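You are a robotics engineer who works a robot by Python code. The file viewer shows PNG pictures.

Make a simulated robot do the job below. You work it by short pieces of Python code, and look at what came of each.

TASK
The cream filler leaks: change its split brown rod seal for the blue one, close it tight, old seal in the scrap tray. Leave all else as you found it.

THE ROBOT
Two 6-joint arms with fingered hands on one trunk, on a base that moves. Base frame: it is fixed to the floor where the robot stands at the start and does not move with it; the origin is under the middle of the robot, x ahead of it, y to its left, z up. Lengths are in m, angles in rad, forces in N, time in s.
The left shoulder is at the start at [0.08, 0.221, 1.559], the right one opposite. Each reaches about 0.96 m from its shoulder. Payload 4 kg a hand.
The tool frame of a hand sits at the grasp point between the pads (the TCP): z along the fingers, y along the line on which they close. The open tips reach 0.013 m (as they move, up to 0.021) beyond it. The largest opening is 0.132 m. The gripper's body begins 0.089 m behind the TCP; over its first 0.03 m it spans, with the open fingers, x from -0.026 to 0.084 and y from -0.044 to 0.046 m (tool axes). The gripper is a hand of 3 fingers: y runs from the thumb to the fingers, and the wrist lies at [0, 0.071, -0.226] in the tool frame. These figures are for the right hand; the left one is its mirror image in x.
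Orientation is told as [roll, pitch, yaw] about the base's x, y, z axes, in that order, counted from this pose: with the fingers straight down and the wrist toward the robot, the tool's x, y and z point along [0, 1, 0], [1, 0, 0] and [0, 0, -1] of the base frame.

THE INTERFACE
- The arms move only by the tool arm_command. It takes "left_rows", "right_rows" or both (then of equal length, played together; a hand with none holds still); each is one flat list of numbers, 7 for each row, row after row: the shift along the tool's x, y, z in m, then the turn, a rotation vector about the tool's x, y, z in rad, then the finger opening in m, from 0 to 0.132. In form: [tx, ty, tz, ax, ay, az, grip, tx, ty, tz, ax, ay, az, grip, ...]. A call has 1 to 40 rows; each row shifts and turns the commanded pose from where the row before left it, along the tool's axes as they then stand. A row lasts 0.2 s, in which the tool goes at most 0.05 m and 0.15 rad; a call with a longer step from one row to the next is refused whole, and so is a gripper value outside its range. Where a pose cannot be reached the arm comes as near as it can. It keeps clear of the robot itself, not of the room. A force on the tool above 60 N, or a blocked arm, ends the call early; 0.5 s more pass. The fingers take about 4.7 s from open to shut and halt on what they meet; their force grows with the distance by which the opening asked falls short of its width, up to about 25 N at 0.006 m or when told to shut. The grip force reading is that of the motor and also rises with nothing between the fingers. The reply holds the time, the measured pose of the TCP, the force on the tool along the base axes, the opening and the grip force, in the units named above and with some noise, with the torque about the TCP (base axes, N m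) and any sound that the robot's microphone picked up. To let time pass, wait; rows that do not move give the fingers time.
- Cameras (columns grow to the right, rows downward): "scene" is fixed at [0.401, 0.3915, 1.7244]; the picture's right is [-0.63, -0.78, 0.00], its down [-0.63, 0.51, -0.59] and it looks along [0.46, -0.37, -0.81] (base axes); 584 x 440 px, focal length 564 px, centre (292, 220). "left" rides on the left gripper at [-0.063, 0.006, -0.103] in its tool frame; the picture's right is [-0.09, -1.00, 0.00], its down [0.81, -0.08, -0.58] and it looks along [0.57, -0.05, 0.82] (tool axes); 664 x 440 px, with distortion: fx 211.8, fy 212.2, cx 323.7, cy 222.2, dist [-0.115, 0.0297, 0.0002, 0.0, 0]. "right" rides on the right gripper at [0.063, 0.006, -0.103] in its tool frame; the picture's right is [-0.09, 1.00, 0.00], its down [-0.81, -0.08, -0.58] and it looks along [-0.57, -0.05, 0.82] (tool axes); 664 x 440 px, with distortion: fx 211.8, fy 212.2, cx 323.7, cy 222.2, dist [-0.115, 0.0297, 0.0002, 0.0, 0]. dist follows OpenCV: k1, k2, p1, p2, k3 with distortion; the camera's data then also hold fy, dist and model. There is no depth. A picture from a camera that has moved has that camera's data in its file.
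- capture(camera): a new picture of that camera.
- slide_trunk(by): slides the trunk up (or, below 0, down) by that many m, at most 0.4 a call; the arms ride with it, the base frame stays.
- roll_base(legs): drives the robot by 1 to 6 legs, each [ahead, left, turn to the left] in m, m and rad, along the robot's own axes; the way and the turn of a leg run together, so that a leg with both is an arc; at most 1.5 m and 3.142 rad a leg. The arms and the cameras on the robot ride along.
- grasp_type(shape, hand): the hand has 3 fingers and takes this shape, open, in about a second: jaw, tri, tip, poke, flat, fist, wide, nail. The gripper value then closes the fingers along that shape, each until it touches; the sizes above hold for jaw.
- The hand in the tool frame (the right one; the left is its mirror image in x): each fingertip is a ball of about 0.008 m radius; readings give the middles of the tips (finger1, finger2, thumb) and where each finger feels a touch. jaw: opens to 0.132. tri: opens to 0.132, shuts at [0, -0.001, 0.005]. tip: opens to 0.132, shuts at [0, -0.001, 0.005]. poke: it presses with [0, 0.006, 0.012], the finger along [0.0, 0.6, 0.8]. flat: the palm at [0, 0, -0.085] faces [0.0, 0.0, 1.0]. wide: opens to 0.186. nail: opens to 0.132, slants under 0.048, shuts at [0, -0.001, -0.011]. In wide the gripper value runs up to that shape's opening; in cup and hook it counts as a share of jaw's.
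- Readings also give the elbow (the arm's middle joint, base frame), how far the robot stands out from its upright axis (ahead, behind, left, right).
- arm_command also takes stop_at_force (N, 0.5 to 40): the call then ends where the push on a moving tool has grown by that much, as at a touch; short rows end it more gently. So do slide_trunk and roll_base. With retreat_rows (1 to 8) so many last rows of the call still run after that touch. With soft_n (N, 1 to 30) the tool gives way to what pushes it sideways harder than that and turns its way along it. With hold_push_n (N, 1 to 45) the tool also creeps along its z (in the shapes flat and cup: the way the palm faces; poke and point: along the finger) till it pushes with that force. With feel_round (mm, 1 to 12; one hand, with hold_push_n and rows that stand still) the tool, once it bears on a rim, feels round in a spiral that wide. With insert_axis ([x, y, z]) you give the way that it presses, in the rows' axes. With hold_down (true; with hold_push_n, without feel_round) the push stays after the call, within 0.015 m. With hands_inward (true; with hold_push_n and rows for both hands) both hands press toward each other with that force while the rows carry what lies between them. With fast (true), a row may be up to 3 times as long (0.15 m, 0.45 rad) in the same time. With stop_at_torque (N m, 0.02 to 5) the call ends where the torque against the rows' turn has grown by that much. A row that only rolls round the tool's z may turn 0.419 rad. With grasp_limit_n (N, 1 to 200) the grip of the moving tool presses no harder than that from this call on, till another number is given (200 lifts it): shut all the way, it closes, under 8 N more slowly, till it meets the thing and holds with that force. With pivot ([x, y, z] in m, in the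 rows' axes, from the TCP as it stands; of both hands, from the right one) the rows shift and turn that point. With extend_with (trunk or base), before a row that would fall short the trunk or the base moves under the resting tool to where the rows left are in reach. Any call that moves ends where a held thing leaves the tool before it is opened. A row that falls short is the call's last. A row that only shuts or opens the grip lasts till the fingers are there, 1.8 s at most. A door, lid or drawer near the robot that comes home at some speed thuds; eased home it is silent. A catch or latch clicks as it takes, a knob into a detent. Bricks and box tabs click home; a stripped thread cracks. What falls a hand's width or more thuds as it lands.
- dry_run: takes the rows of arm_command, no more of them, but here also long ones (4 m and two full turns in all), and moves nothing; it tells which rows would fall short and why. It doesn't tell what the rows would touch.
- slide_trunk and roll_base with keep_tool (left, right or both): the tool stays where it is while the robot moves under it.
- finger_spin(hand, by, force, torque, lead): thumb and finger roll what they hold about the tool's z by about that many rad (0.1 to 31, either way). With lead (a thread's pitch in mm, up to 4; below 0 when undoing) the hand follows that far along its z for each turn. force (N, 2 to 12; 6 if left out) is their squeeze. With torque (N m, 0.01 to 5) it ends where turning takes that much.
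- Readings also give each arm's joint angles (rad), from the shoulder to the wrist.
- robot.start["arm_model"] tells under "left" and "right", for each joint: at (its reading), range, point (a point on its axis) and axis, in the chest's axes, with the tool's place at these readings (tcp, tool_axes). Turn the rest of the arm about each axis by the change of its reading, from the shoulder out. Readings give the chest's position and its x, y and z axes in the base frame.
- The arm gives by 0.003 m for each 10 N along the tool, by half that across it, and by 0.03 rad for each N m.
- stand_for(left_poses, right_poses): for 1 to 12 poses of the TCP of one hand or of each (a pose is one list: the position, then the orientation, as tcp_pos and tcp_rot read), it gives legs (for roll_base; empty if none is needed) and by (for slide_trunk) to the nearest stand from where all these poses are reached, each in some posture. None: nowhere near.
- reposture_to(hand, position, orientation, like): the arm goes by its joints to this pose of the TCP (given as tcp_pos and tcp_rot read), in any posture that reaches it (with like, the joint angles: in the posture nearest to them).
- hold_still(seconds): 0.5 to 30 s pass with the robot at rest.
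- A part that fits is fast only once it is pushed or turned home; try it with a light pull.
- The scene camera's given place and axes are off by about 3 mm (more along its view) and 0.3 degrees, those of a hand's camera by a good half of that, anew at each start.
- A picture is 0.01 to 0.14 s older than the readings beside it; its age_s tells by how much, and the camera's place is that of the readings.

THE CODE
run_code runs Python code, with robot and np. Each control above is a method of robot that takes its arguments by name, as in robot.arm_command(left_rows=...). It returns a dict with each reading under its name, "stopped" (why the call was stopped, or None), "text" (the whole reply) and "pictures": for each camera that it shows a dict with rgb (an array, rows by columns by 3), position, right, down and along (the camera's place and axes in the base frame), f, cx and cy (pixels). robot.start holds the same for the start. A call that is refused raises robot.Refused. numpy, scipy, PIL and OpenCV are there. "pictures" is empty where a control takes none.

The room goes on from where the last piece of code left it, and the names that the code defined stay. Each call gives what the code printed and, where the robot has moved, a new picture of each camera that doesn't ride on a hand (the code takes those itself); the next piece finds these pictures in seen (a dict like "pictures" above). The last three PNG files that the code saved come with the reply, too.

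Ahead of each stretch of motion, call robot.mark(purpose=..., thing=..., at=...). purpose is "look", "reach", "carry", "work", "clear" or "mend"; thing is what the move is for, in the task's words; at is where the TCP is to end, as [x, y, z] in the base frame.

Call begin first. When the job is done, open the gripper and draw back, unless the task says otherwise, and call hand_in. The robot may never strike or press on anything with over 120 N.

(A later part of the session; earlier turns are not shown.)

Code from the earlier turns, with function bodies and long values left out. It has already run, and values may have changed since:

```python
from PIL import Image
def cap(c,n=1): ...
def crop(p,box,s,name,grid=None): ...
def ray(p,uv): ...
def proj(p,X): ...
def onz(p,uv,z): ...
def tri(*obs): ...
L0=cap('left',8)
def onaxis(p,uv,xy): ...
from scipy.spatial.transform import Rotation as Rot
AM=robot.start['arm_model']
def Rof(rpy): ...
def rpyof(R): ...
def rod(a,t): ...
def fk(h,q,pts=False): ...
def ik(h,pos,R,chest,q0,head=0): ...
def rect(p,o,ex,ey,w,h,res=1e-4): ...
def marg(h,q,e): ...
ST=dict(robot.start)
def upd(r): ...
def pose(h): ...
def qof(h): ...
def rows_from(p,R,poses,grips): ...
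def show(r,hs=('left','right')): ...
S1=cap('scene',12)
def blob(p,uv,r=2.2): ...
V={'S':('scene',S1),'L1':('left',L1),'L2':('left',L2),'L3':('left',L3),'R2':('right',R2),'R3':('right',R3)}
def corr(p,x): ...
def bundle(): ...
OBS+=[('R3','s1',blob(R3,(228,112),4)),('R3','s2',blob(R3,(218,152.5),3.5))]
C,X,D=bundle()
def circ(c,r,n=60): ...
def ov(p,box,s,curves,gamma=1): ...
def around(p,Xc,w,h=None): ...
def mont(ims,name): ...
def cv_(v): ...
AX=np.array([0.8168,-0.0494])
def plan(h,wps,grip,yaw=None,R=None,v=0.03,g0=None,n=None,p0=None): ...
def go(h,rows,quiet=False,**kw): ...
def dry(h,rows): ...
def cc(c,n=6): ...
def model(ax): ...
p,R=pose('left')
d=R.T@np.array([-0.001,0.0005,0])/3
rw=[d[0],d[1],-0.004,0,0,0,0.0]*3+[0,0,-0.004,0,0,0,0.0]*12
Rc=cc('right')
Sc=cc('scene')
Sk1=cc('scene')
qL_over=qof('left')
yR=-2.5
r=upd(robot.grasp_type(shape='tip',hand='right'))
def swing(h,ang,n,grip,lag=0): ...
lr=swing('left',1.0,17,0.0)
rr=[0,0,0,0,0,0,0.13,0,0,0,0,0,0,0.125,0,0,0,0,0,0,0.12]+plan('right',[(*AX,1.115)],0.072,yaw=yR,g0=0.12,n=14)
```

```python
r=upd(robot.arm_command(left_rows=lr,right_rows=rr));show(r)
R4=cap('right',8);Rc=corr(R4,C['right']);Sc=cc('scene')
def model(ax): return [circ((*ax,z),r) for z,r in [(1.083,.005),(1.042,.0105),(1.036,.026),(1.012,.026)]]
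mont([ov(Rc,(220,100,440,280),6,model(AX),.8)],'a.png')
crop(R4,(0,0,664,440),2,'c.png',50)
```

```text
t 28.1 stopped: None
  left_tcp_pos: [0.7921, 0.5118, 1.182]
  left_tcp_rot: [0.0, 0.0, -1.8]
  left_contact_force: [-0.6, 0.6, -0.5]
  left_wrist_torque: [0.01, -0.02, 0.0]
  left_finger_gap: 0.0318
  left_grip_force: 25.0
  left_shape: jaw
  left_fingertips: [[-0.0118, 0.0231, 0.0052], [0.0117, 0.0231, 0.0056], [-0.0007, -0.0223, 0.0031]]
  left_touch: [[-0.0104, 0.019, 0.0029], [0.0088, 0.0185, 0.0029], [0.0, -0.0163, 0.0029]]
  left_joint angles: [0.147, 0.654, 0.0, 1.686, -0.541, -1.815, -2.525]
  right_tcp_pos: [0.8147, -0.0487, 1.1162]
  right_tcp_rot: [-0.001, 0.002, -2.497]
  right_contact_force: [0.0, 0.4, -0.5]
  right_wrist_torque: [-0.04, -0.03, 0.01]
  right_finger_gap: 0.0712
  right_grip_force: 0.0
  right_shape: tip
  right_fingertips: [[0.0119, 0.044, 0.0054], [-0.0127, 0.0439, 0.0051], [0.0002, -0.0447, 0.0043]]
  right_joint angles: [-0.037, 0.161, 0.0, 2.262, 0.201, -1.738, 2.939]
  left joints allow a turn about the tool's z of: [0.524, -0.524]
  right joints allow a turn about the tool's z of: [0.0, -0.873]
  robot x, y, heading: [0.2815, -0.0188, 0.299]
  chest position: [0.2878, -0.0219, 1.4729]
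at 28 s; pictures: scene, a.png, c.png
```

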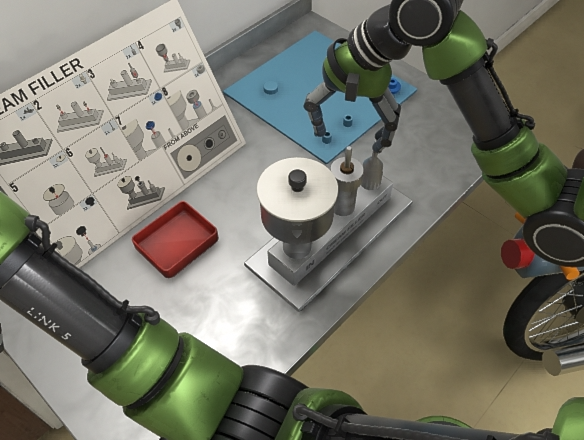

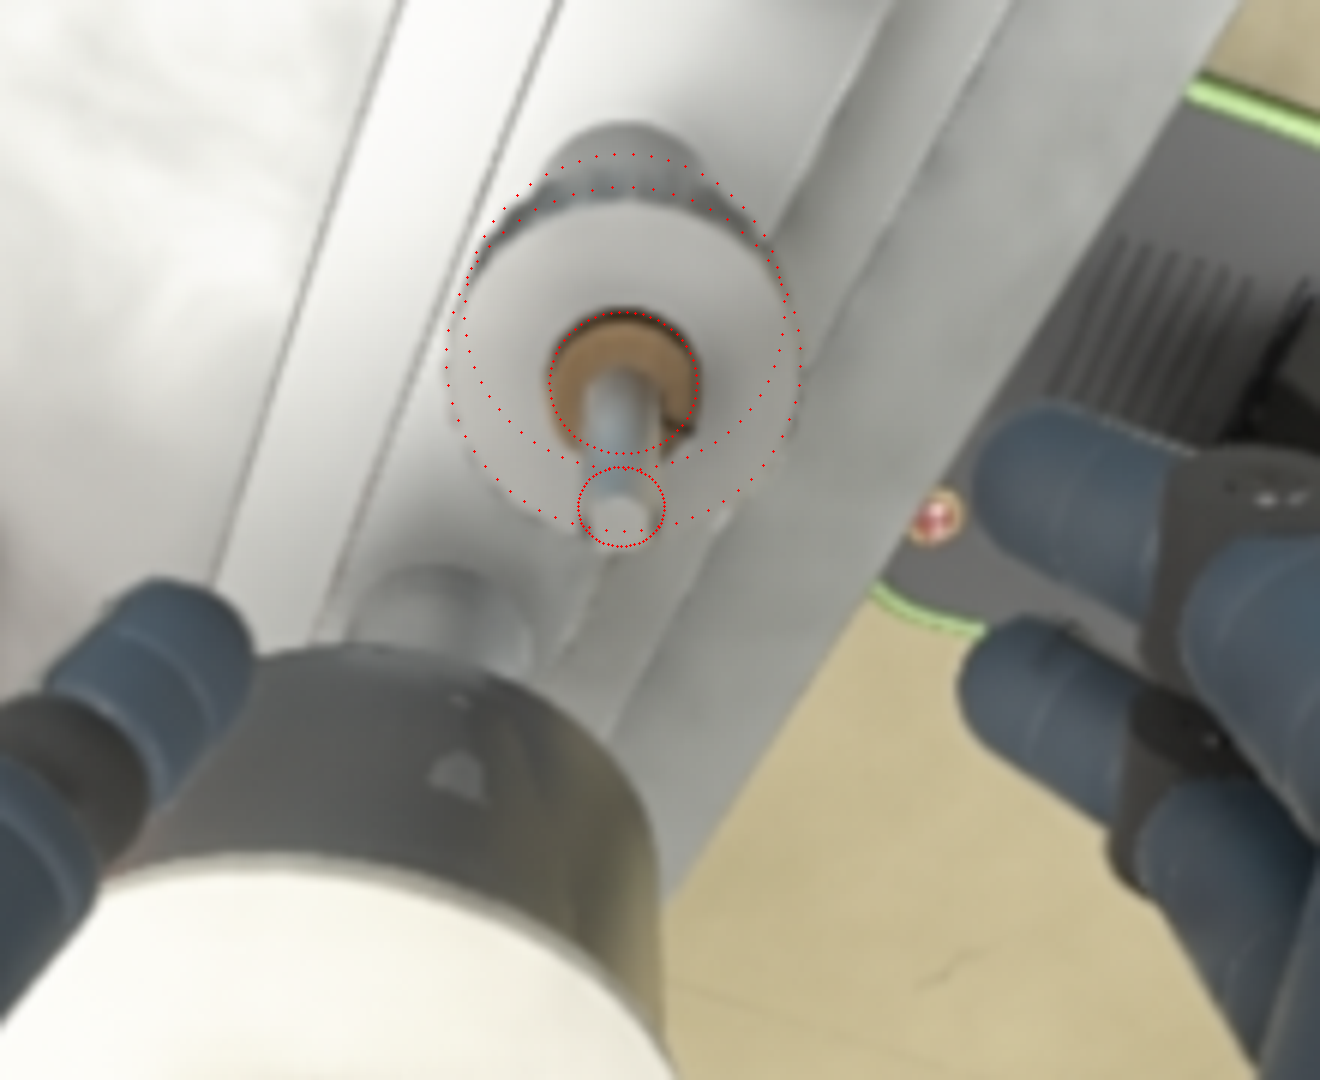

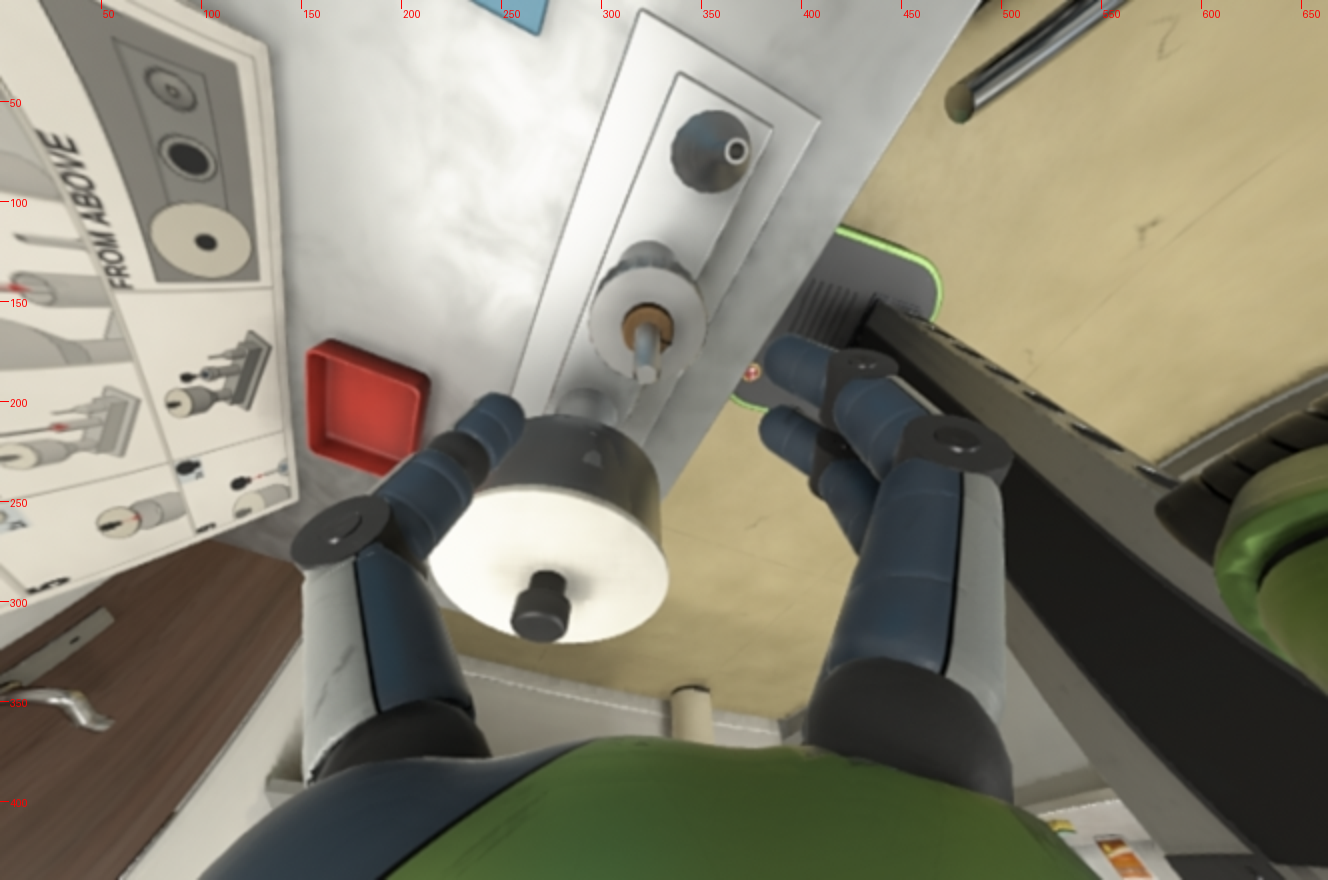

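```python
V['R4']=('right',R4);OBS.append(('R4','noz',blob(R4,(367.5,75),4.0)))
C,X,D=bundle();print(C,X)
print(onz(cv_('R4'),(323.7,161),1.036), onz(cv_('R4'),(322.6,186.3),1.086))
AX=np.array([0.8162,-0.0484]);yR=-2.45
CG=np.r_[AX,1.0315]
rw=plan('right',[CG+[0,0,0.04],CG],0.066,yaw=yR,v=0.02,g0=0.072)
if dry('right',rw): go('right',rw)
R5=cap('right',8);Rc=corr(R5,C['right']);Sc=cc('scene')
mont([ov(Rc,(220,130,440,310),4,model(AX),.8),ov(Sc,around(Sc,(*AX,1.05),110),6,model(AX),.7)],'a.png')
```

```text
res [-0.23 -0.05  0.09 -0.03 -0.03  0.01  0.18  0.09  0.01  0.02  0.01 -0.08
 -0.09  0.09  0.08  0.07 -0.04  0.03 -0.03  0.04 -0.04 -0.1   0.19 -0.08
 -0.05  0.03  0.02 -0.02  0.05 -0.03  0.1   0.03 -0.03  0.09 -0.13  0.
  0.05  0.05  0.04 -0.02 -0.06 -0.04 -0.   -0.03]
{'scene': array([-0.0046,  0.0001,  0.0029, -0.0041, -0.    ,  0.0062]), 'left': array([-0.0005, -0.001 ,  0.0004, -0.0001,  0.002 , -0.0007]), 'right': array([-0.    ,  0.0001, -0.0026, -0.0011,  0.001 , -0.0041])} {'noz': array([ 0.826 , -0.1236,  1.0435]), 's1': array([ 0.9973, -0.2305,  0.9042]), 's2': array([ 0.9892, -0.166 ,  0.9041]), 'blue': array([ 1.0149, -0.3747,  0.9108])}
[ 0.8174 -0.0506  1.036 ] [ 0.8176 -0.0498  1.086 ]
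every row is in reach
t 29.9 stopped: None
  right_tcp_pos: [0.8178, -0.0485, 1.0314]
  right_tcp_rot: [-0.002, -0.005, -2.451]
  right_contact_force: [0.1, 0.3, 0.0]
  right_wrist_torque: [-0.03, 0.0, -0.02]
  right_finger_gap: 0.0657
  right_grip_force: 0.1
  right_shape: tip
  right_fingertips: [[0.0128, 0.041, 0.0046], [-0.0119, 0.0411, 0.005], [0.0005, -0.0419, 0.0035]]
  right_joint angles: [-0.03, 0.03, 0.0, 2.128, 0.227, -1.496, 2.845]
  right joints allow a turn about the tool's z of: [0.175, -1.047]
  robot x, y, heading: [0.2815, -0.0188, 0.299]
  chest position: [0.2877, -0.022, 1.4729]
at 30 s; pictures: scene, a.png
```

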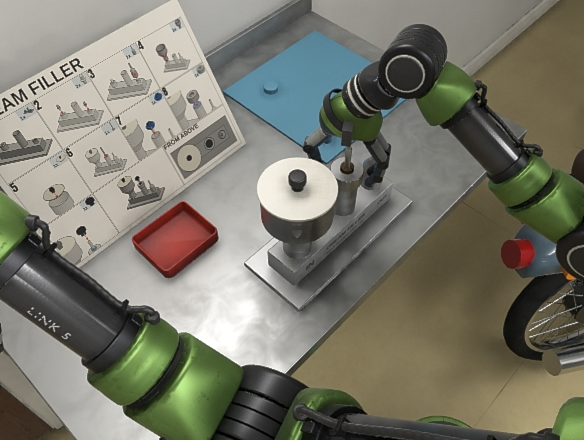

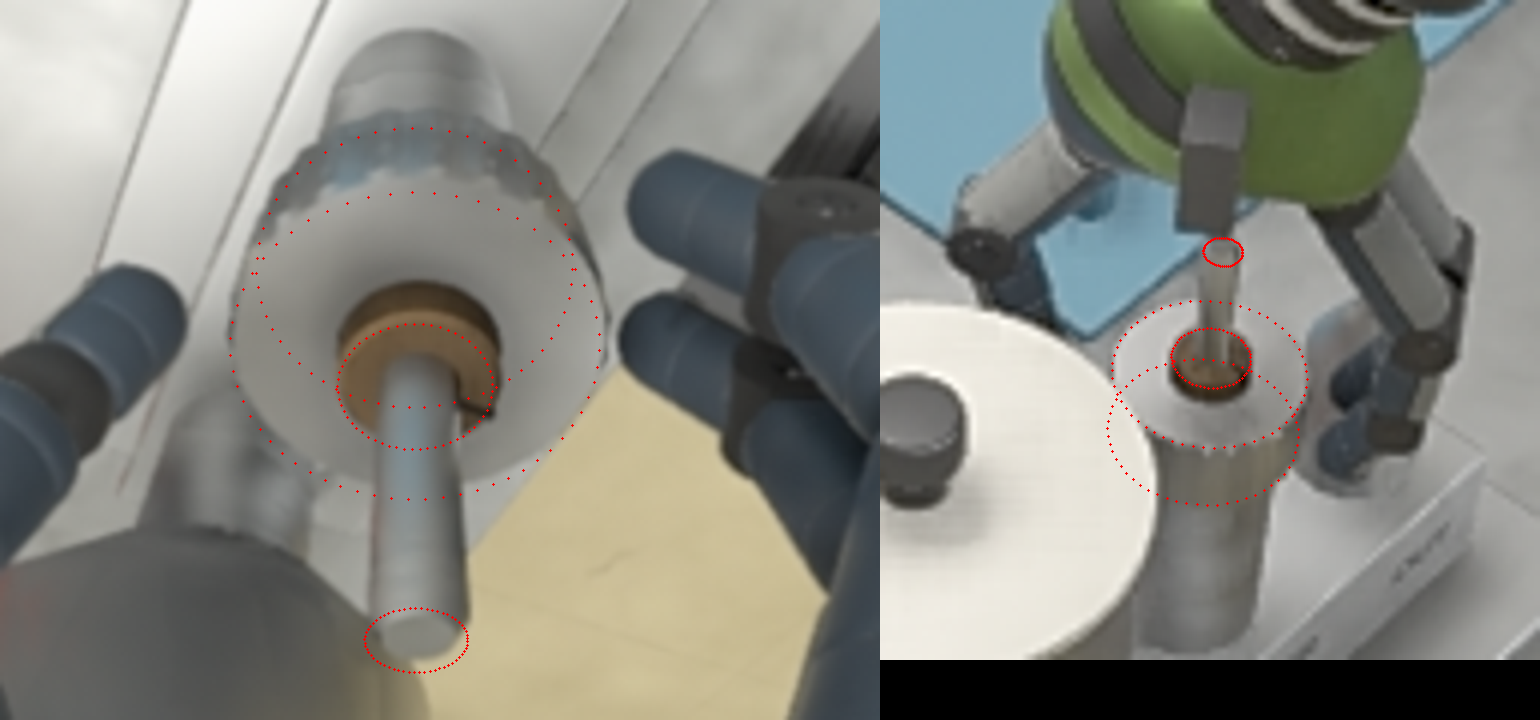

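```python
robot.mark(purpose='work',thing="screw cap over the rod seal",at=[*AX.tolist(),1.036])
go('right',[0,0.001,0,0,0,0,0.058],quiet=True)
r=upd(robot.finger_spin(hand='right',by=-4.0,force=12,lead=-3));show(r,('right',))
R6=cap('right',8);Rc=corr(R6,C['right']);Sc=cc('scene')
mont([ov(Rc,(220,130,440,310),4,model(AX),.8),ov(Sc,around(Sc,(*AX,1.05),110),6,model(AX),.7)],'a.png')
```

```text
t 98.7 stopped: None
  right_tcp_pos: [0.8158, -0.0481, 1.0308]
  right_tcp_rot: [0.004, -0.012, -2.142]
  right_contact_force: [0.3, 0.6, -0.1]
  right_mean force: [0.31, -0.51, -0.08]
  right_wrist_torque: [0.03, 0.02, 0.01]
  right_finger_gap: 0.0597
  right_grip_force: 0.1
  right_shape: tip
  right_fingertips: [[0.0119, 0.0381, 0.0062], [-0.0123, 0.0378, 0.0052], [0.0001, -0.0398, 0.0038]]
  right_joint angles: [0.014, 0.059, 0.0, 2.096, 0.426, -1.593, 2.564]
  robot x, y, heading: [0.2815, -0.0188, 0.299]
  chest position: [0.2877, -0.022, 1.4729]
  fingers rolled: -3.997
  strokes: 9
at 99 s; pictures: scene, a.png
```

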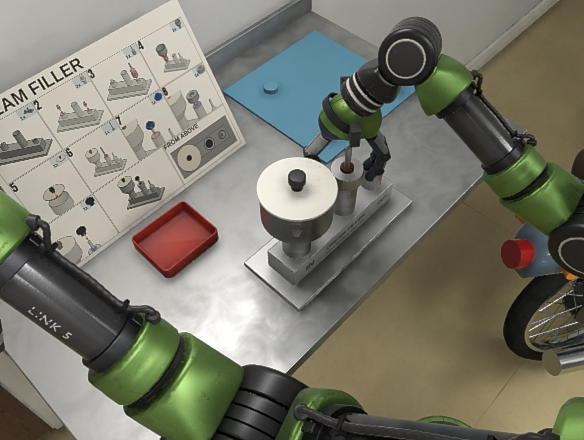

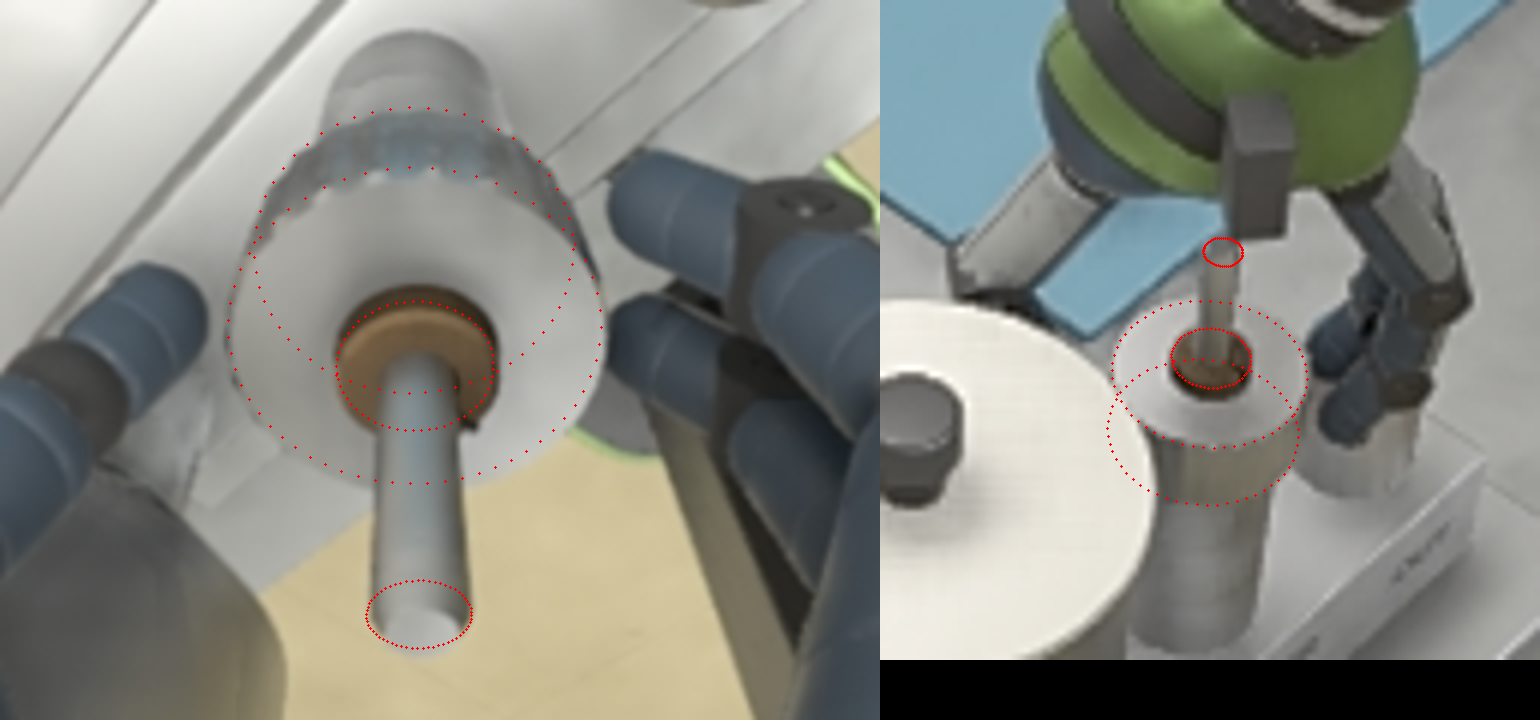

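```python
print(r['text'])
S6=cap('scene',16)
d=S6['f32']-S1['f32']*(S6['f32'][200:280,130:220].mean()/S1['f32'][200:280,130:220].mean())
box=(235,130,425,320)
ims=[Image.fromarray(a).crop(box).resize((760,760),Image.BICUBIC) for a in [S6['rgb'],np.clip(128+3*d,0,255).astype(np.uint8)]]
mont(ims,'a.png')
for nm,uv,rr_ in [('lidknob',(297,180),13)]:
    print(nm,blob(S1,uv,rr_),blob(Sk1,uv,rr_),blob(S6,uv,rr_))
mont([ov(corr(s,C['scene']),(322,140,372,200),12,[],.8) for s in [S1,S6]],'b.png')
crop(R6,(0,0,664,440),2,'c.png',50)
```

```text
time: 98.7
left_tcp_pos: [0.7915, 0.5101, 1.1837]
left_tcp_rot: [0.0, 0.0, -1.8]
left_contact_force: [-0.1, 0.0, 0.5]
left_mean force: [-0.04, 0.06, -0.32]
left_wrist_torque: [-0.03, 0.02, 0.0]
left_finger_gap: 0.0318
left_grip_force: 25.5
left_shape: jaw
left_fingertips: [[-0.0121, 0.0233, 0.0046], [0.0121, 0.0221, 0.0045], [0.0008, -0.0232, 0.0034]]
left_touch: [[-0.0101, 0.0183, 0.0028], [0.0093, 0.0175, 0.0023], [0.0003, -0.0173, 0.0037]]
left_joint angles: [0.145, 0.654, 0.0, 1.686, -0.543, -1.815, -2.524]
left_elbow: [0.5262, 0.323, 1.1976]
right_tcp_pos: [0.8158, -0.0481, 1.0308]
right_tcp_rot: [0.004, -0.012, -2.142]
right_contact_force: [0.3, 0.6, -0.1]
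right_mean force: [0.31, -0.51, -0.08]
right_wrist_torque: [0.03, 0.02, 0.01]
right_finger_gap: 0.0597
right_grip_force: 0.1
right_shape: tip
right_fingertips: [[0.0119, 0.0381, 0.0062], [-0.0123, 0.0378, 0.0052], [0.0001, -0.0398, 0.0038]]
right_joint angles: [0.014, 0.059, 0.0, 2.096, 0.426, -1.593, 2.564]
right_elbow: [0.4823, -0.1926, 1.1039]
trunk travel left (down, up): [-0.726, 0.114]
robot x, y, heading: [0.2815, -0.0188, 0.299]
stands out: [0.687, 0.29, 0.421, 0.293]
chest position: [0.2877, -0.022, 1.4729]
chest axes: [[0.955, 0.2967, -0.0028], [-0.2967, 0.955, -0.0003], [0.0026, 0.0011, 1.0]]
fingers rolled: -3.997
strokes: 9
lidknob [296.9847 181.1447] [297.1636 181.5454] [296.6665 181.2256]
at 99 s; pictures: a.png, b.png, c.png
```

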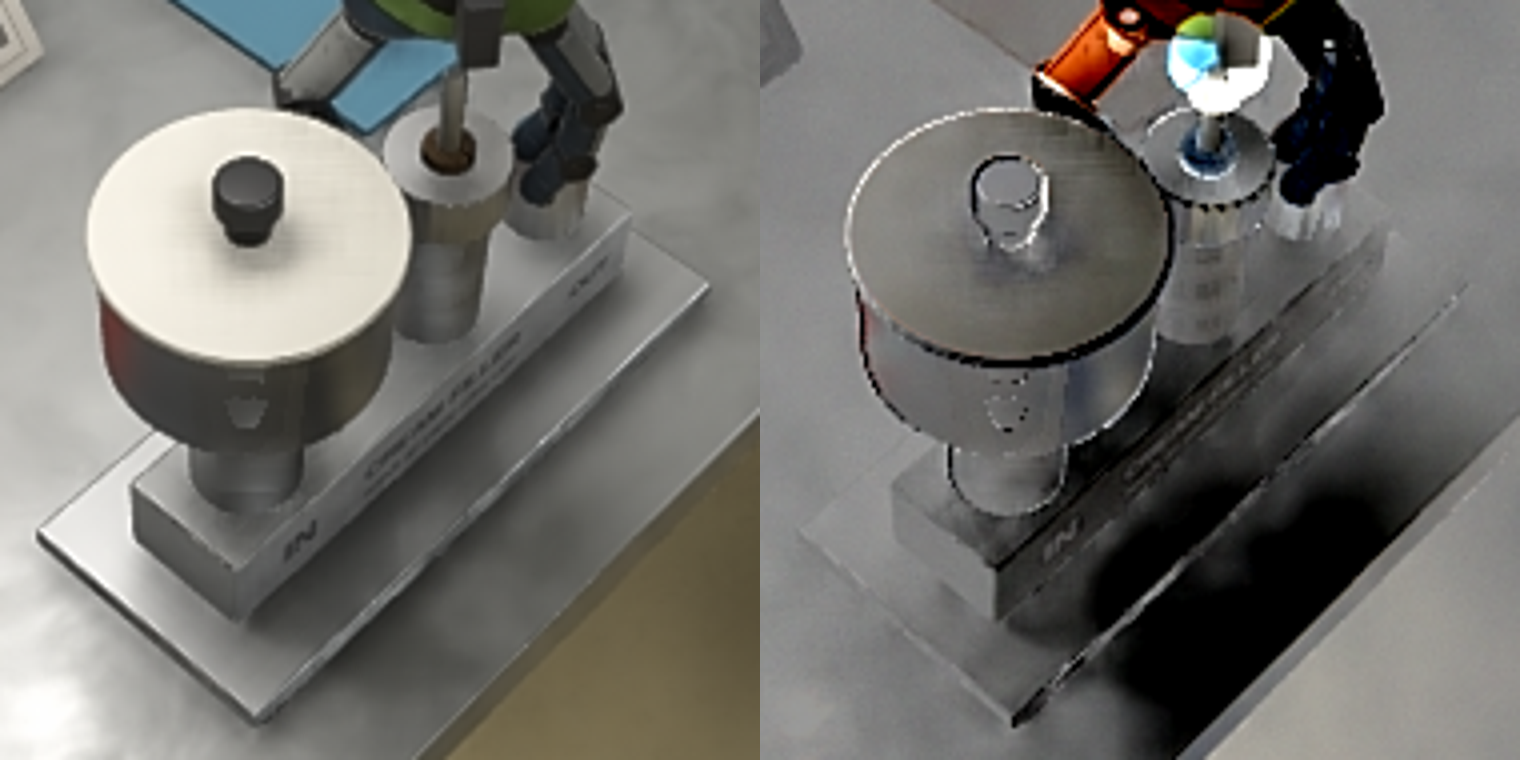

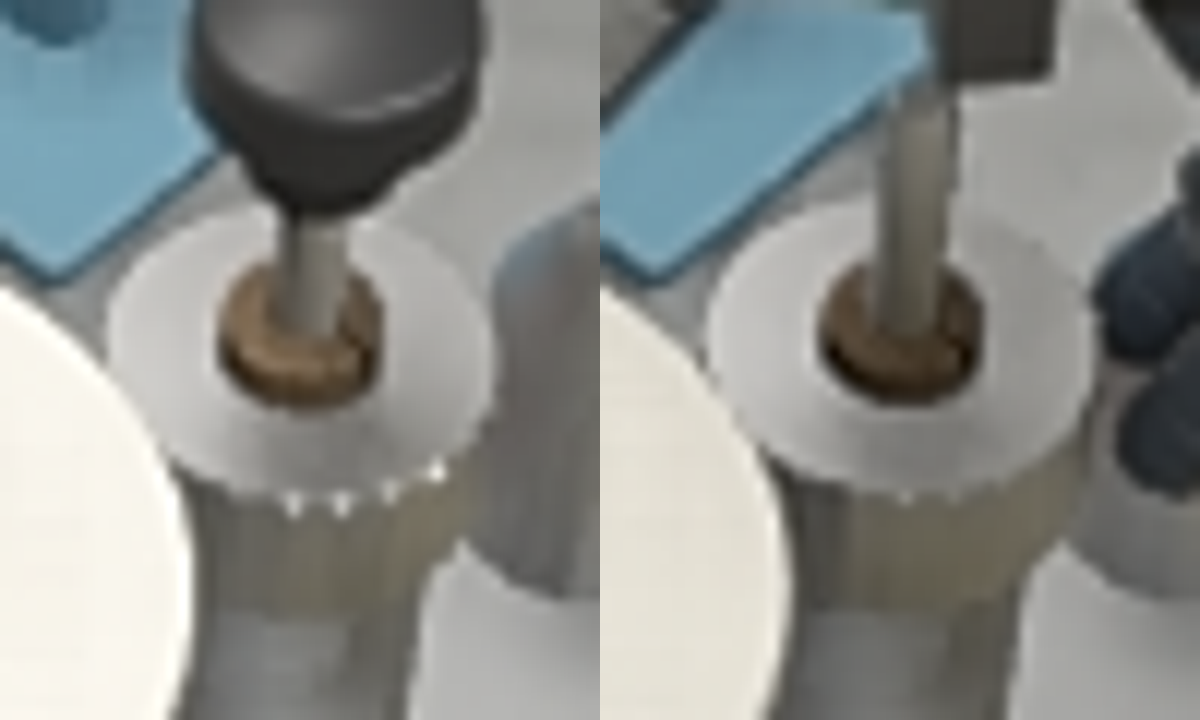

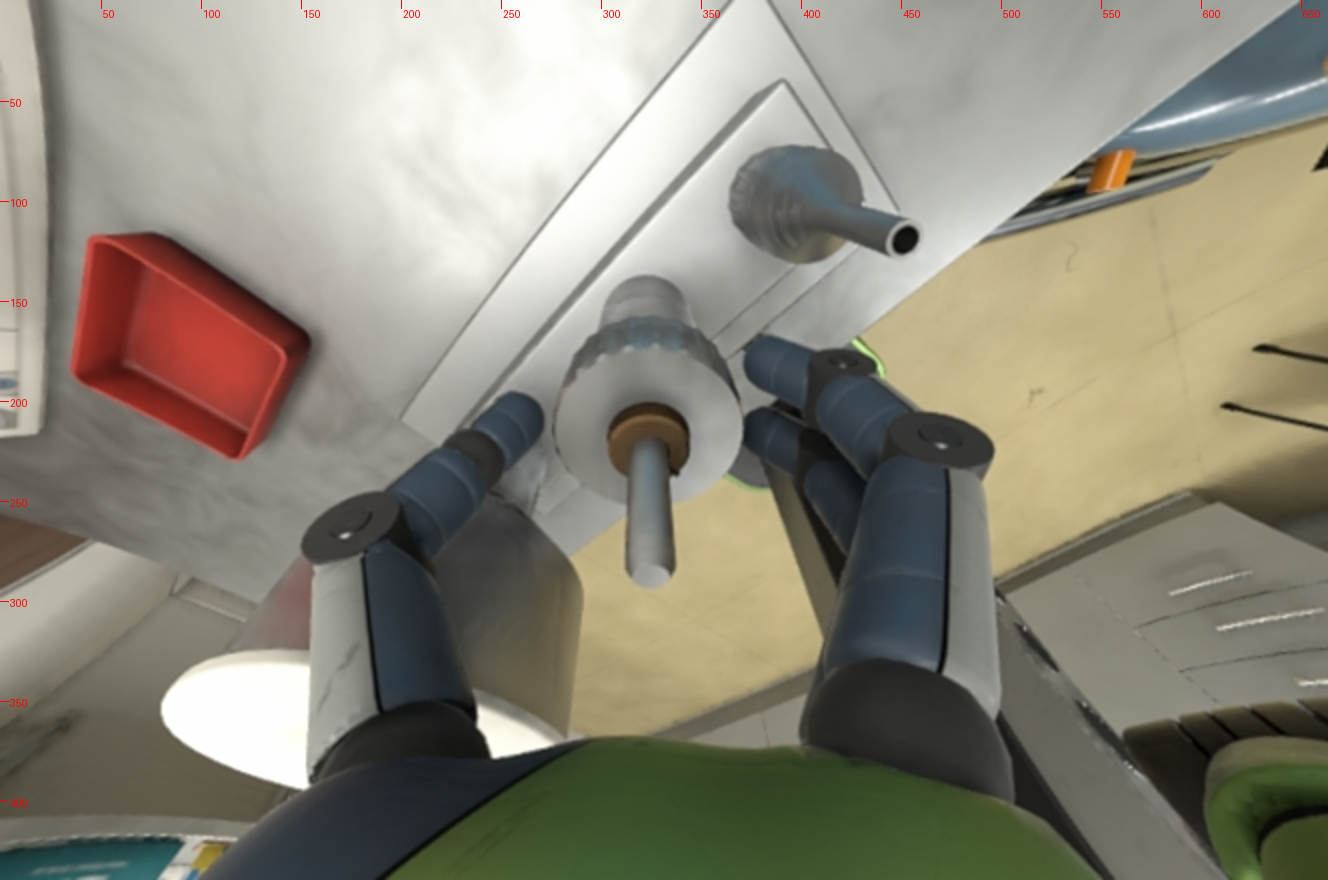

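```python
ch=np.array(ST['chest position']);q=qof('right')
for dx,dy in [(0,0.12),(0,0.16),(-0.015,0.16),(0,0.2)]:
    c2=ch+[dx,dy,0];print(dx,dy)
    for pos,yaw in [((*AX,1.031),-2.9),((*AX,1.031),-2.15),((*AX,1.125),-2.5),((1.015,-0.375,0.91),-2.9),((0.96,0.2,0.92),-2.3),((1.0,-0.3,0.91),-2.7)]:
        print('  ',np.array(pos),yaw,*ik('right',pos,Rof([0,0,yaw]),c2,q,0.3))
    print('   L',*ik('left',(*AX,1.094),Rof([0,0,-2.8]),c2,qL_over,0.3))
print('hopper',tri((corr(S1,C['scene']),(297,175)),(cv_('R4'),(269.5,311)),(cv_('L2'),(374,32))))
```

```text
0 0.12
   [ 0.8162 -0.0484  1.031 ] -2.9 [ 0.2233 -0.0524  2.2122  0.1071 -1.4727  3.002 ] 0.0008721174767021672
   [ 0.8162 -0.0484  1.031 ] -2.15 [ 0.3475  0.0226  2.1295  0.5938 -1.723   2.327 ] 2.6763432461021236e-09
   [ 0.8162 -0.0484  1.125 ] -2.5 [ 0.2994  0.1414  2.3198  0.4103 -1.8493  2.7407] 3.1023291691180913e-10
   [ 1.015 -0.375  0.91 ] -2.9 [ 0.824   0.6805  0.791   0.5526 -1.0059  2.1864] 2.657593296848462e-13
   [0.96 0.2  0.92] -2.3 [-0.154   0.4543  1.1995  0.2903 -1.0164  2.6827] 1.001145822913264e-10
   [ 1.   -0.3   0.91] -2.7 [ 0.7383  0.5287  1.0518  0.5685 -1.1594  2.1427] 1.4297254560223521e-11
   L [-1.0246  0.7314  1.2414 -0.595  -1.5867 -2.2049] 5.002911838171565e-13
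0 0.16
   [ 0.8162 -0.0484  1.031 ] -2.9 [ 0.3449 -0.0539  2.2142  0.1823 -1.4878  2.9035] 1.812951487648457e-07
   [ 0.8162 -0.0484  1.031 ] -2.15 [ 0.4595  0.033   2.1175  0.6413 -1.776   2.2485] 3.426753711958977e-14
   [ 0.8162 -0.0484  1.125 ] -2.5 [ 0.4182  0.1466  2.3128  0.482  -1.88    2.6694] 4.375143798832312e-14
   [ 1.015 -0.375  0.91 ] -2.9 [ 0.8796  0.7992  0.572   0.6123 -0.9525  2.0647] 3.0901854252708273e-13
   [0.96 0.2  0.92] -2.3 [-0.0856  0.4038  1.2782  0.3299 -1.064   2.6176] 5.127692517094295e-12
   [ 1.   -0.3   0.91] -2.7 [ 0.8006  0.5962  0.9385  0.6016 -1.1556  2.0585] 2.2973161391957743e-09
   L [-1.0718  0.8173  1.0808 -0.612  -1.5503 -2.1263] 5.127800817521234e-10
-0.015 0.16
   [ 0.8162 -0.0484  1.031 ] -2.9 [ 0.3429 -0.0154  2.1725  0.1811 -1.4842  2.9046] 1.9829729034190677e-07
   [ 0.8162 -0.0484  1.031 ] -2.15 [ 0.4531  0.0699  2.0737  0.6378 -1.7672  2.2486] 1.7548737061645392e-14
   [ 0.8162 -0.0484  1.125 ] -2.5 [ 0.4132  0.179   2.2674  0.4771 -1.8669  2.666 ] 3.947696667912002e-08
   [ 1.015 -0.375  0.91 ] -2.9 [ 0.8667  0.9425  0.2891  0.6754 -0.8332  1.9698] 6.1422412790673456e-09
   [0.96 0.2  0.92] -2.3 [-0.0752  0.4468  1.2114  0.341  -1.0449  2.5973] 3.006834016800315e-11
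   [ 1.   -0.3   0.91] -2.7 [ 0.7885  0.6512  0.8428  0.6084 -1.1153  2.0439] 2.059388468651001e-08
   L [-1.0556  0.8554  1.0084 -0.6073 -1.5133 -2.1193] 3.510415298239167e-09
0 0.2
   [ 0.8162 -0.0484  1.031 ] -2.9 [ 0.4673 -0.0428  2.2026  0.2576 -1.5094  2.8039] 2.401994200524416e-08
   [ 0.8162 -0.0484  1.031 ] -2.15 [ 0.5677  0.0543  2.0926  0.6831 -1.8289  2.1728] 1.0403335334975665e-11
   [ 0.8162 -0.0484  1.125 ] -2.5 [ 0.5338  0.1621  2.2915  0.5491 -1.911   2.5993] 3.985807916224424e-13
   [ 1.015 -0.375  0.91 ] -2.9 [ 0.9306  0.9838  0.2115  0.7196 -0.8324  1.8697] 0.00714864769806559
   [0.96 0.2  0.92] -2.3 [-0.0133  0.3629  1.34    0.3705 -1.1083  2.5495] 2.5993216395572875e-13
   [ 1.   -0.3   0.91] -2.7 [ 0.8588  0.6834  0.786   0.6362 -1.1361  1.9649] 1.880651187428783e-12
   L [-1.1149  0.925   0.8746 -0.6283 -1.4942 -2.0351] 1.0881050672259469e-12
hopper (array([0.8021, 0.0656, 1.116 ]), [0.0013, 0.0013, 0.0012])
at 99 s; pictures: none, as the robot has not moved
```

```python
print('left wall',onz(L0,(350,345),0),'table end',onz(L0,(291,326),0.88))
robot.mark(purpose='reach',thing="screw cap over the rod seal",at=[0.8162,-0.0487,1.0315])
def turn_rows(h,pos,yaw,grips):
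    p,R=pose(h);Rf=Rof([0,0,yaw]);rv=Rot.from_matrix(R.T@Rf).as_rotvec();n=len(grips)
    return rows_from(p,R,[(p+(np.array(pos)-p)*(i+1)/n,R@Rot.from_rotvec(rv*(i+1)/n).as_matrix()) for i in range(n)],grips)
go('right',turn_rows('right',(0.8162,-0.0487,1.0315),-2.52,[0.06,0.066,0.072]),quiet=True)
r=upd(robot.roll_base(legs=[[0.055,0.161,0]],keep_tool='right'));show(r)
R7=cap('right',8);Rc=corr(R7,C['right']);Sc=cc('scene')
mont([ov(Rc,(220,130,440,310),4,model(AX),.8),ov(Sc,around(Sc,(*AX,1.05),110),6,model(AX),.7)],'a.png')
```

```text
left wall [0.0985 2.4928 0.    ] table end [0.6279 0.4725 0.88  ]
t 103.8 stopped: None
  left_tcp_pos: [0.7977, 0.6775, 1.1825]
  left_tcp_rot: [0.0, 0.0, -1.8]
  left_contact_force: [0.1, -0.7, 0.3]
  left_wrist_torque: [0.01, 0.02, 0.03]
  left_finger_gap: 0.0318
  left_grip_force: 25.4
  left_shape: jaw
  left_fingertips: [[-0.0121, 0.0233, 0.0046], [0.0121, 0.0221, 0.0045], [0.0008, -0.0232, 0.0034]]
  left_touch: [[-0.0104, 0.0183, 0.0033], [0.0092, 0.018, 0.0023], [0.0006, -0.0165, 0.0035]]
  left_joint angles: [0.145, 0.654, 0.0, 1.686, -0.543, -1.815, -2.524]
  right_tcp_pos: [0.819, -0.0521, 1.0326]
  right_tcp_rot: [0.0, 0.002, -2.521]
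  right_contact_force: [0.3, 0.4, 0.9]
  right_wrist_torque: [0.0, 0.01, -0.02]
  right_finger_gap: 0.0713
  right_grip_force: 0.0
  right_shape: tip
  right_fingertips: [[0.0118, 0.0438, 0.0061], [-0.0119, 0.0441, 0.0053], [0.0005, -0.0448, 0.0045]]
  right_joint angles: [0.457, -0.03, 0.0, 2.197, 0.471, -1.618, 2.524]
  robot x, y, heading: [0.2908, 0.1437, 0.301]
  chest position: [0.2913, 0.146, 1.4729]
at 104 s; pictures: scene, a.png
```

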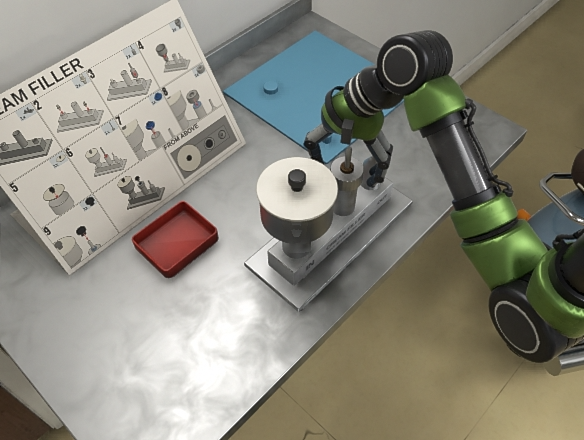

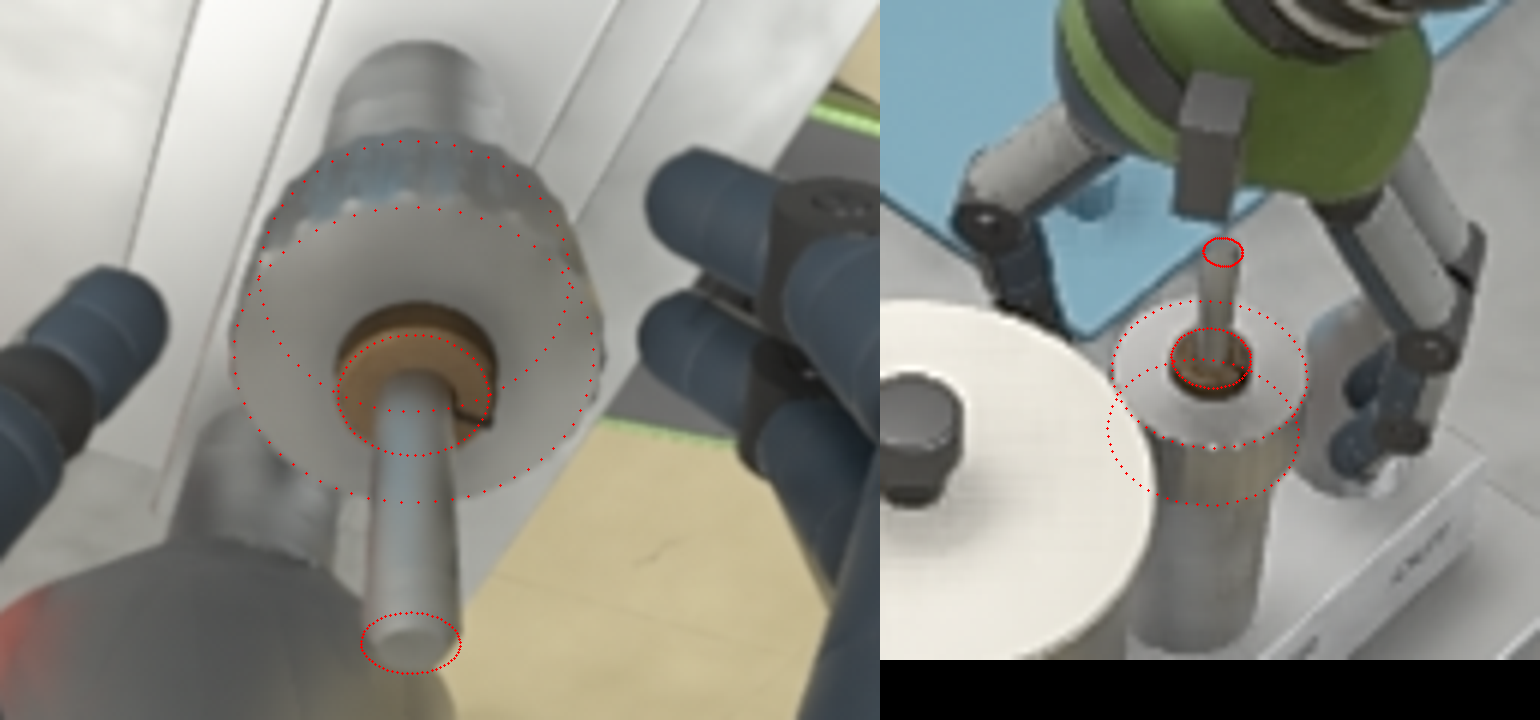

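```python
AX=np.array([0.8168,-0.0493]);Y0,Y1=-2.92,-2.17
robot.mark(purpose='work',thing="screw cap over the rod seal",at=[*AX.tolist(),1.035])
def brief(tag,h='right'):
    print(tag,'t',ST['time'],'pos',ST[h+'_tcp_pos'],'rot',ST[h+'_tcp_rot'],'F',ST[h+'_contact_force'],'T',ST[h+'_wrist_torque'],'gap',ST[h+'_finger_gap'],ST[h+'_grip_force'],'stop',ST['stopped'],[l for l in ST['text'].split('\n') if 'heard' in l or l.startswith(h+'_mean') or 'short' in l])
rw=turn_rows('right',(*AX,1.0325),Y0,[0.066,0.062,0.058])+[0,0,0,0,0,0,0.04]
if dry('right',rw):
    go('right',rw)
    R8=cap('right',6)
    go('right',[0,0,-0.0002,0,0,-0.25,0.04]*3+[0,0,-0.0015,0,0,0,0.04]+[0,0,0,0,0,0,0.04]*2,quiet=True,stop_at_torque=1.5);brief('turn')
R9=cap('right',8);Sc=cc('scene')
mont([ov(corr(x,C['right']),(220,130,440,310),3,[],.8) for x in (R8,R9)],'a.png')
```

```text
every row is in reach
t 106.0 stopped: None
  right_tcp_pos: [0.817, -0.0509, 1.032]
  right_tcp_rot: [0.003, 0.001, -2.922]
  right_contact_force: [2.0, 0.0, -0.5]
  right_wrist_torque: [-0.03, 0.06, 0.0]
  right_finger_gap: 0.0465
  right_grip_force: 24.8
  right_shape: tip
  right_fingertips: [[0.012, 0.0299, 0.0054], [-0.0118, 0.0312, 0.0049], [0.0002, -0.0308, 0.0031]]
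  right_touch: [[0.009, 0.0261, 0.0053], [-0.0103, 0.0255, 0.0045], [-0.0014, -0.0252, 0.0036]]
  right_joint angles: [0.374, -0.075, 0.0, 2.244, 0.188, -1.492, 2.897]
  right joints allow a turn about the tool's z of: [0.0, -1.047]
  robot x, y, heading: [0.2909, 0.1435, 0.301]
  chest position: [0.2926, 0.144, 1.474]
turn t 107.2 pos [0.8155, -0.0491, 1.0318] rot [0.001, 0.006, -2.169] F [3.0, 2.6, -0.3] T [-0.08, 0.02, -0.03] gap 0.046 25.3 stop None ['right_mean force: [2.43, 1.95, -0.44]']
at 107 s; pictures: scene, a.png
```

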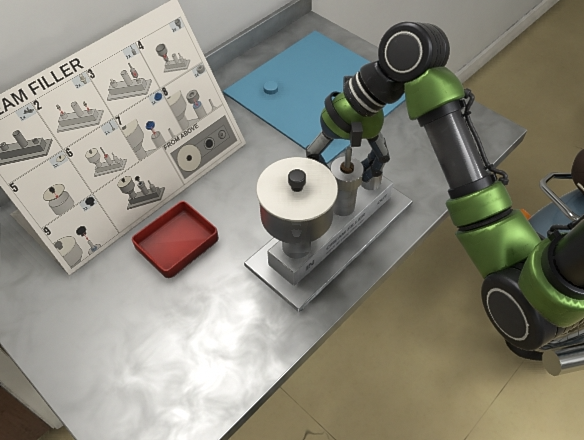

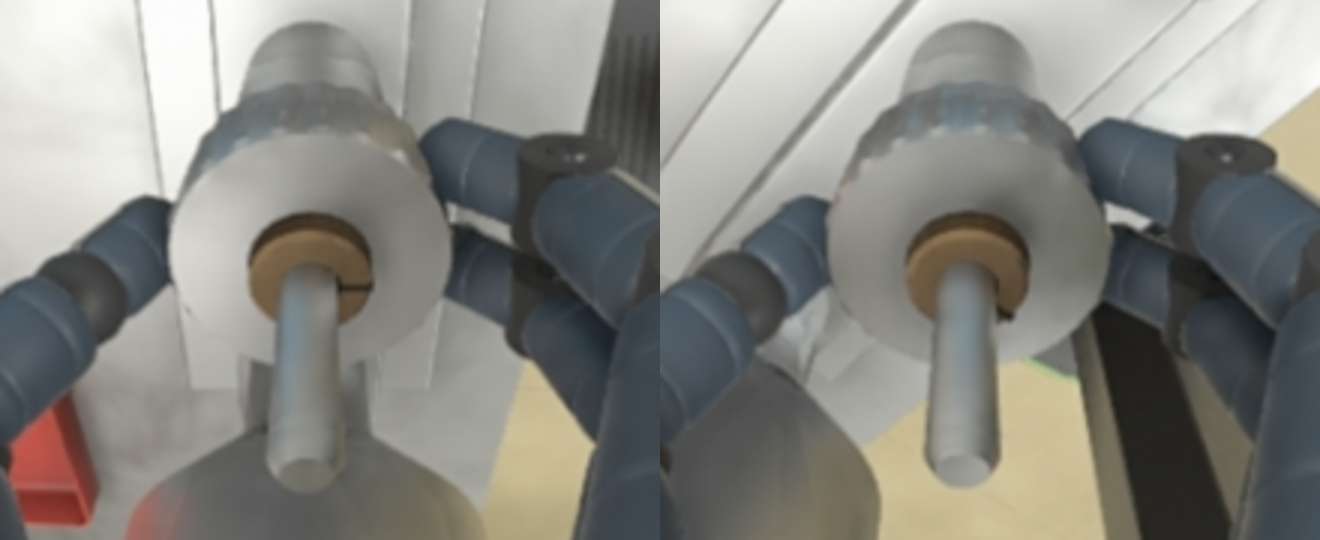

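```python
go('right',[0,0,-0.0025,0,0,0,0.04]+[0,0,0,0,0,0,0.04]*2,quiet=True);brief('pull')
R9=cap('right',8)
mont([ov(corr(x,C['right']),(220,130,440,310),3,[],.8) for x in (R8,R9)],'a.png')
```

```text
pull t 107.9 pos [0.8155, -0.0492, 1.0323] rot [-0.003, 0.002, -2.166] F [2.6, 3.1, -6.8] T [-0.04, -0.01, -0.03] gap 0.0461 24.8 stop None ['right_mean force: [2.43, 3.31, -4.75]']
at 108 s; pictures: scene, a.png
```

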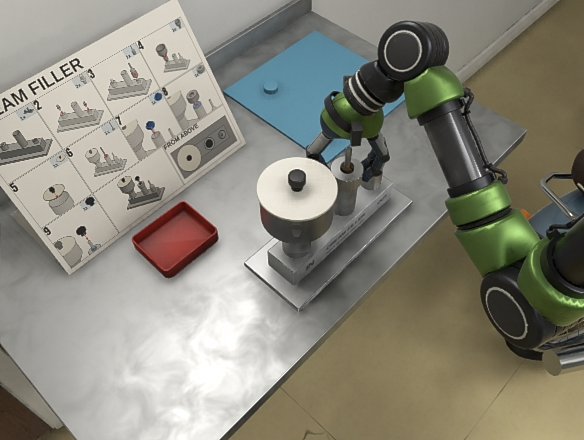

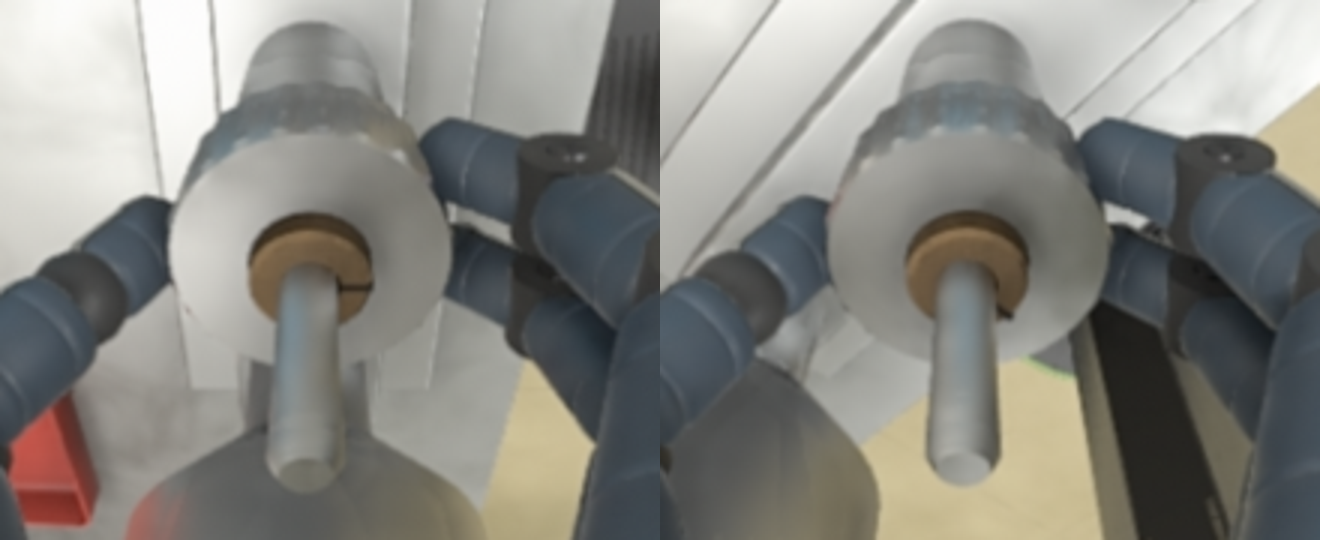

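```python
def undo_stroke(dxy=(0,0)):
    d=pose('right')[1].T@np.array([dxy[0],dxy[1],0])
    rw=[d[0],d[1],0.003,0,0,0,0.04, 0,0,0,0,0,0,0.058]+[0,0,0.0003,0,0,0.25,0.058]*3+[0,0,0,0,0,0,0.04]
    r=go('right',rw,quiet=True);z0=ST['right_tcp_pos'][2];brief(' grip')
    if r['stopped']: return True
    r=go('right',[0,0,-0.0014,0,0,-0.25,0.04]*3+[0,0,0,0,0,0,0.04]*2,quiet=True);brief(' turn')
    return bool(r['stopped']) or r['right_mean force'][2]>-2.0 or ST['right_tcp_pos'][2]-z0>0.002
for i in range(4):
    if undo_stroke((0.0006,0.0006) if i==0 else (0,0)):break
R9=cap('right',8);Sc=cc('scene')
mont([ov(corr(R9,C['right']),(220,130,440,310),4,[],.8),ov(Sc,around(Sc,(*AX,1.05),110),6,model(AX),.7)],'a.png')
```

```text
grip t 111.2 pos [0.8178, -0.0491, 1.0308] rot [-0.001, -0.002, -2.92] F [-0.2, 0.4, 0.1] T [-0.02, 0.1, 0.0] gap 0.0466 24.9 stop None []
 turn t 112.5 pos [0.8143, -0.047, 1.0324] rot [-0.002, -0.001, -2.17] F [-4.4, 4.3, -7.9] T [-0.04, 0.09, -0.03] gap 0.0461 25.2 stop None ['right_mean force: [-4.18, 4.23, -8.37]']
 grip t 115.5 pos [0.8174, -0.05, 1.0317] rot [-0.003, -0.001, -2.92] F [-0.4, -0.5, -0.3] T [0.01, 0.09, 0.03] gap 0.046 25.3 stop None []
 turn t 116.8 pos [0.8159, -0.0481, 1.0338] rot [-0.001, 0.002, -2.17] F [-0.6, 2.6, -8.6] T [0.0, 0.02, -0.05] gap 0.0457 23.7 stop None ['right_mean force: [-0.8, 3.33, -7.54]']
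at 117 s; pictures: scene, a.png
```

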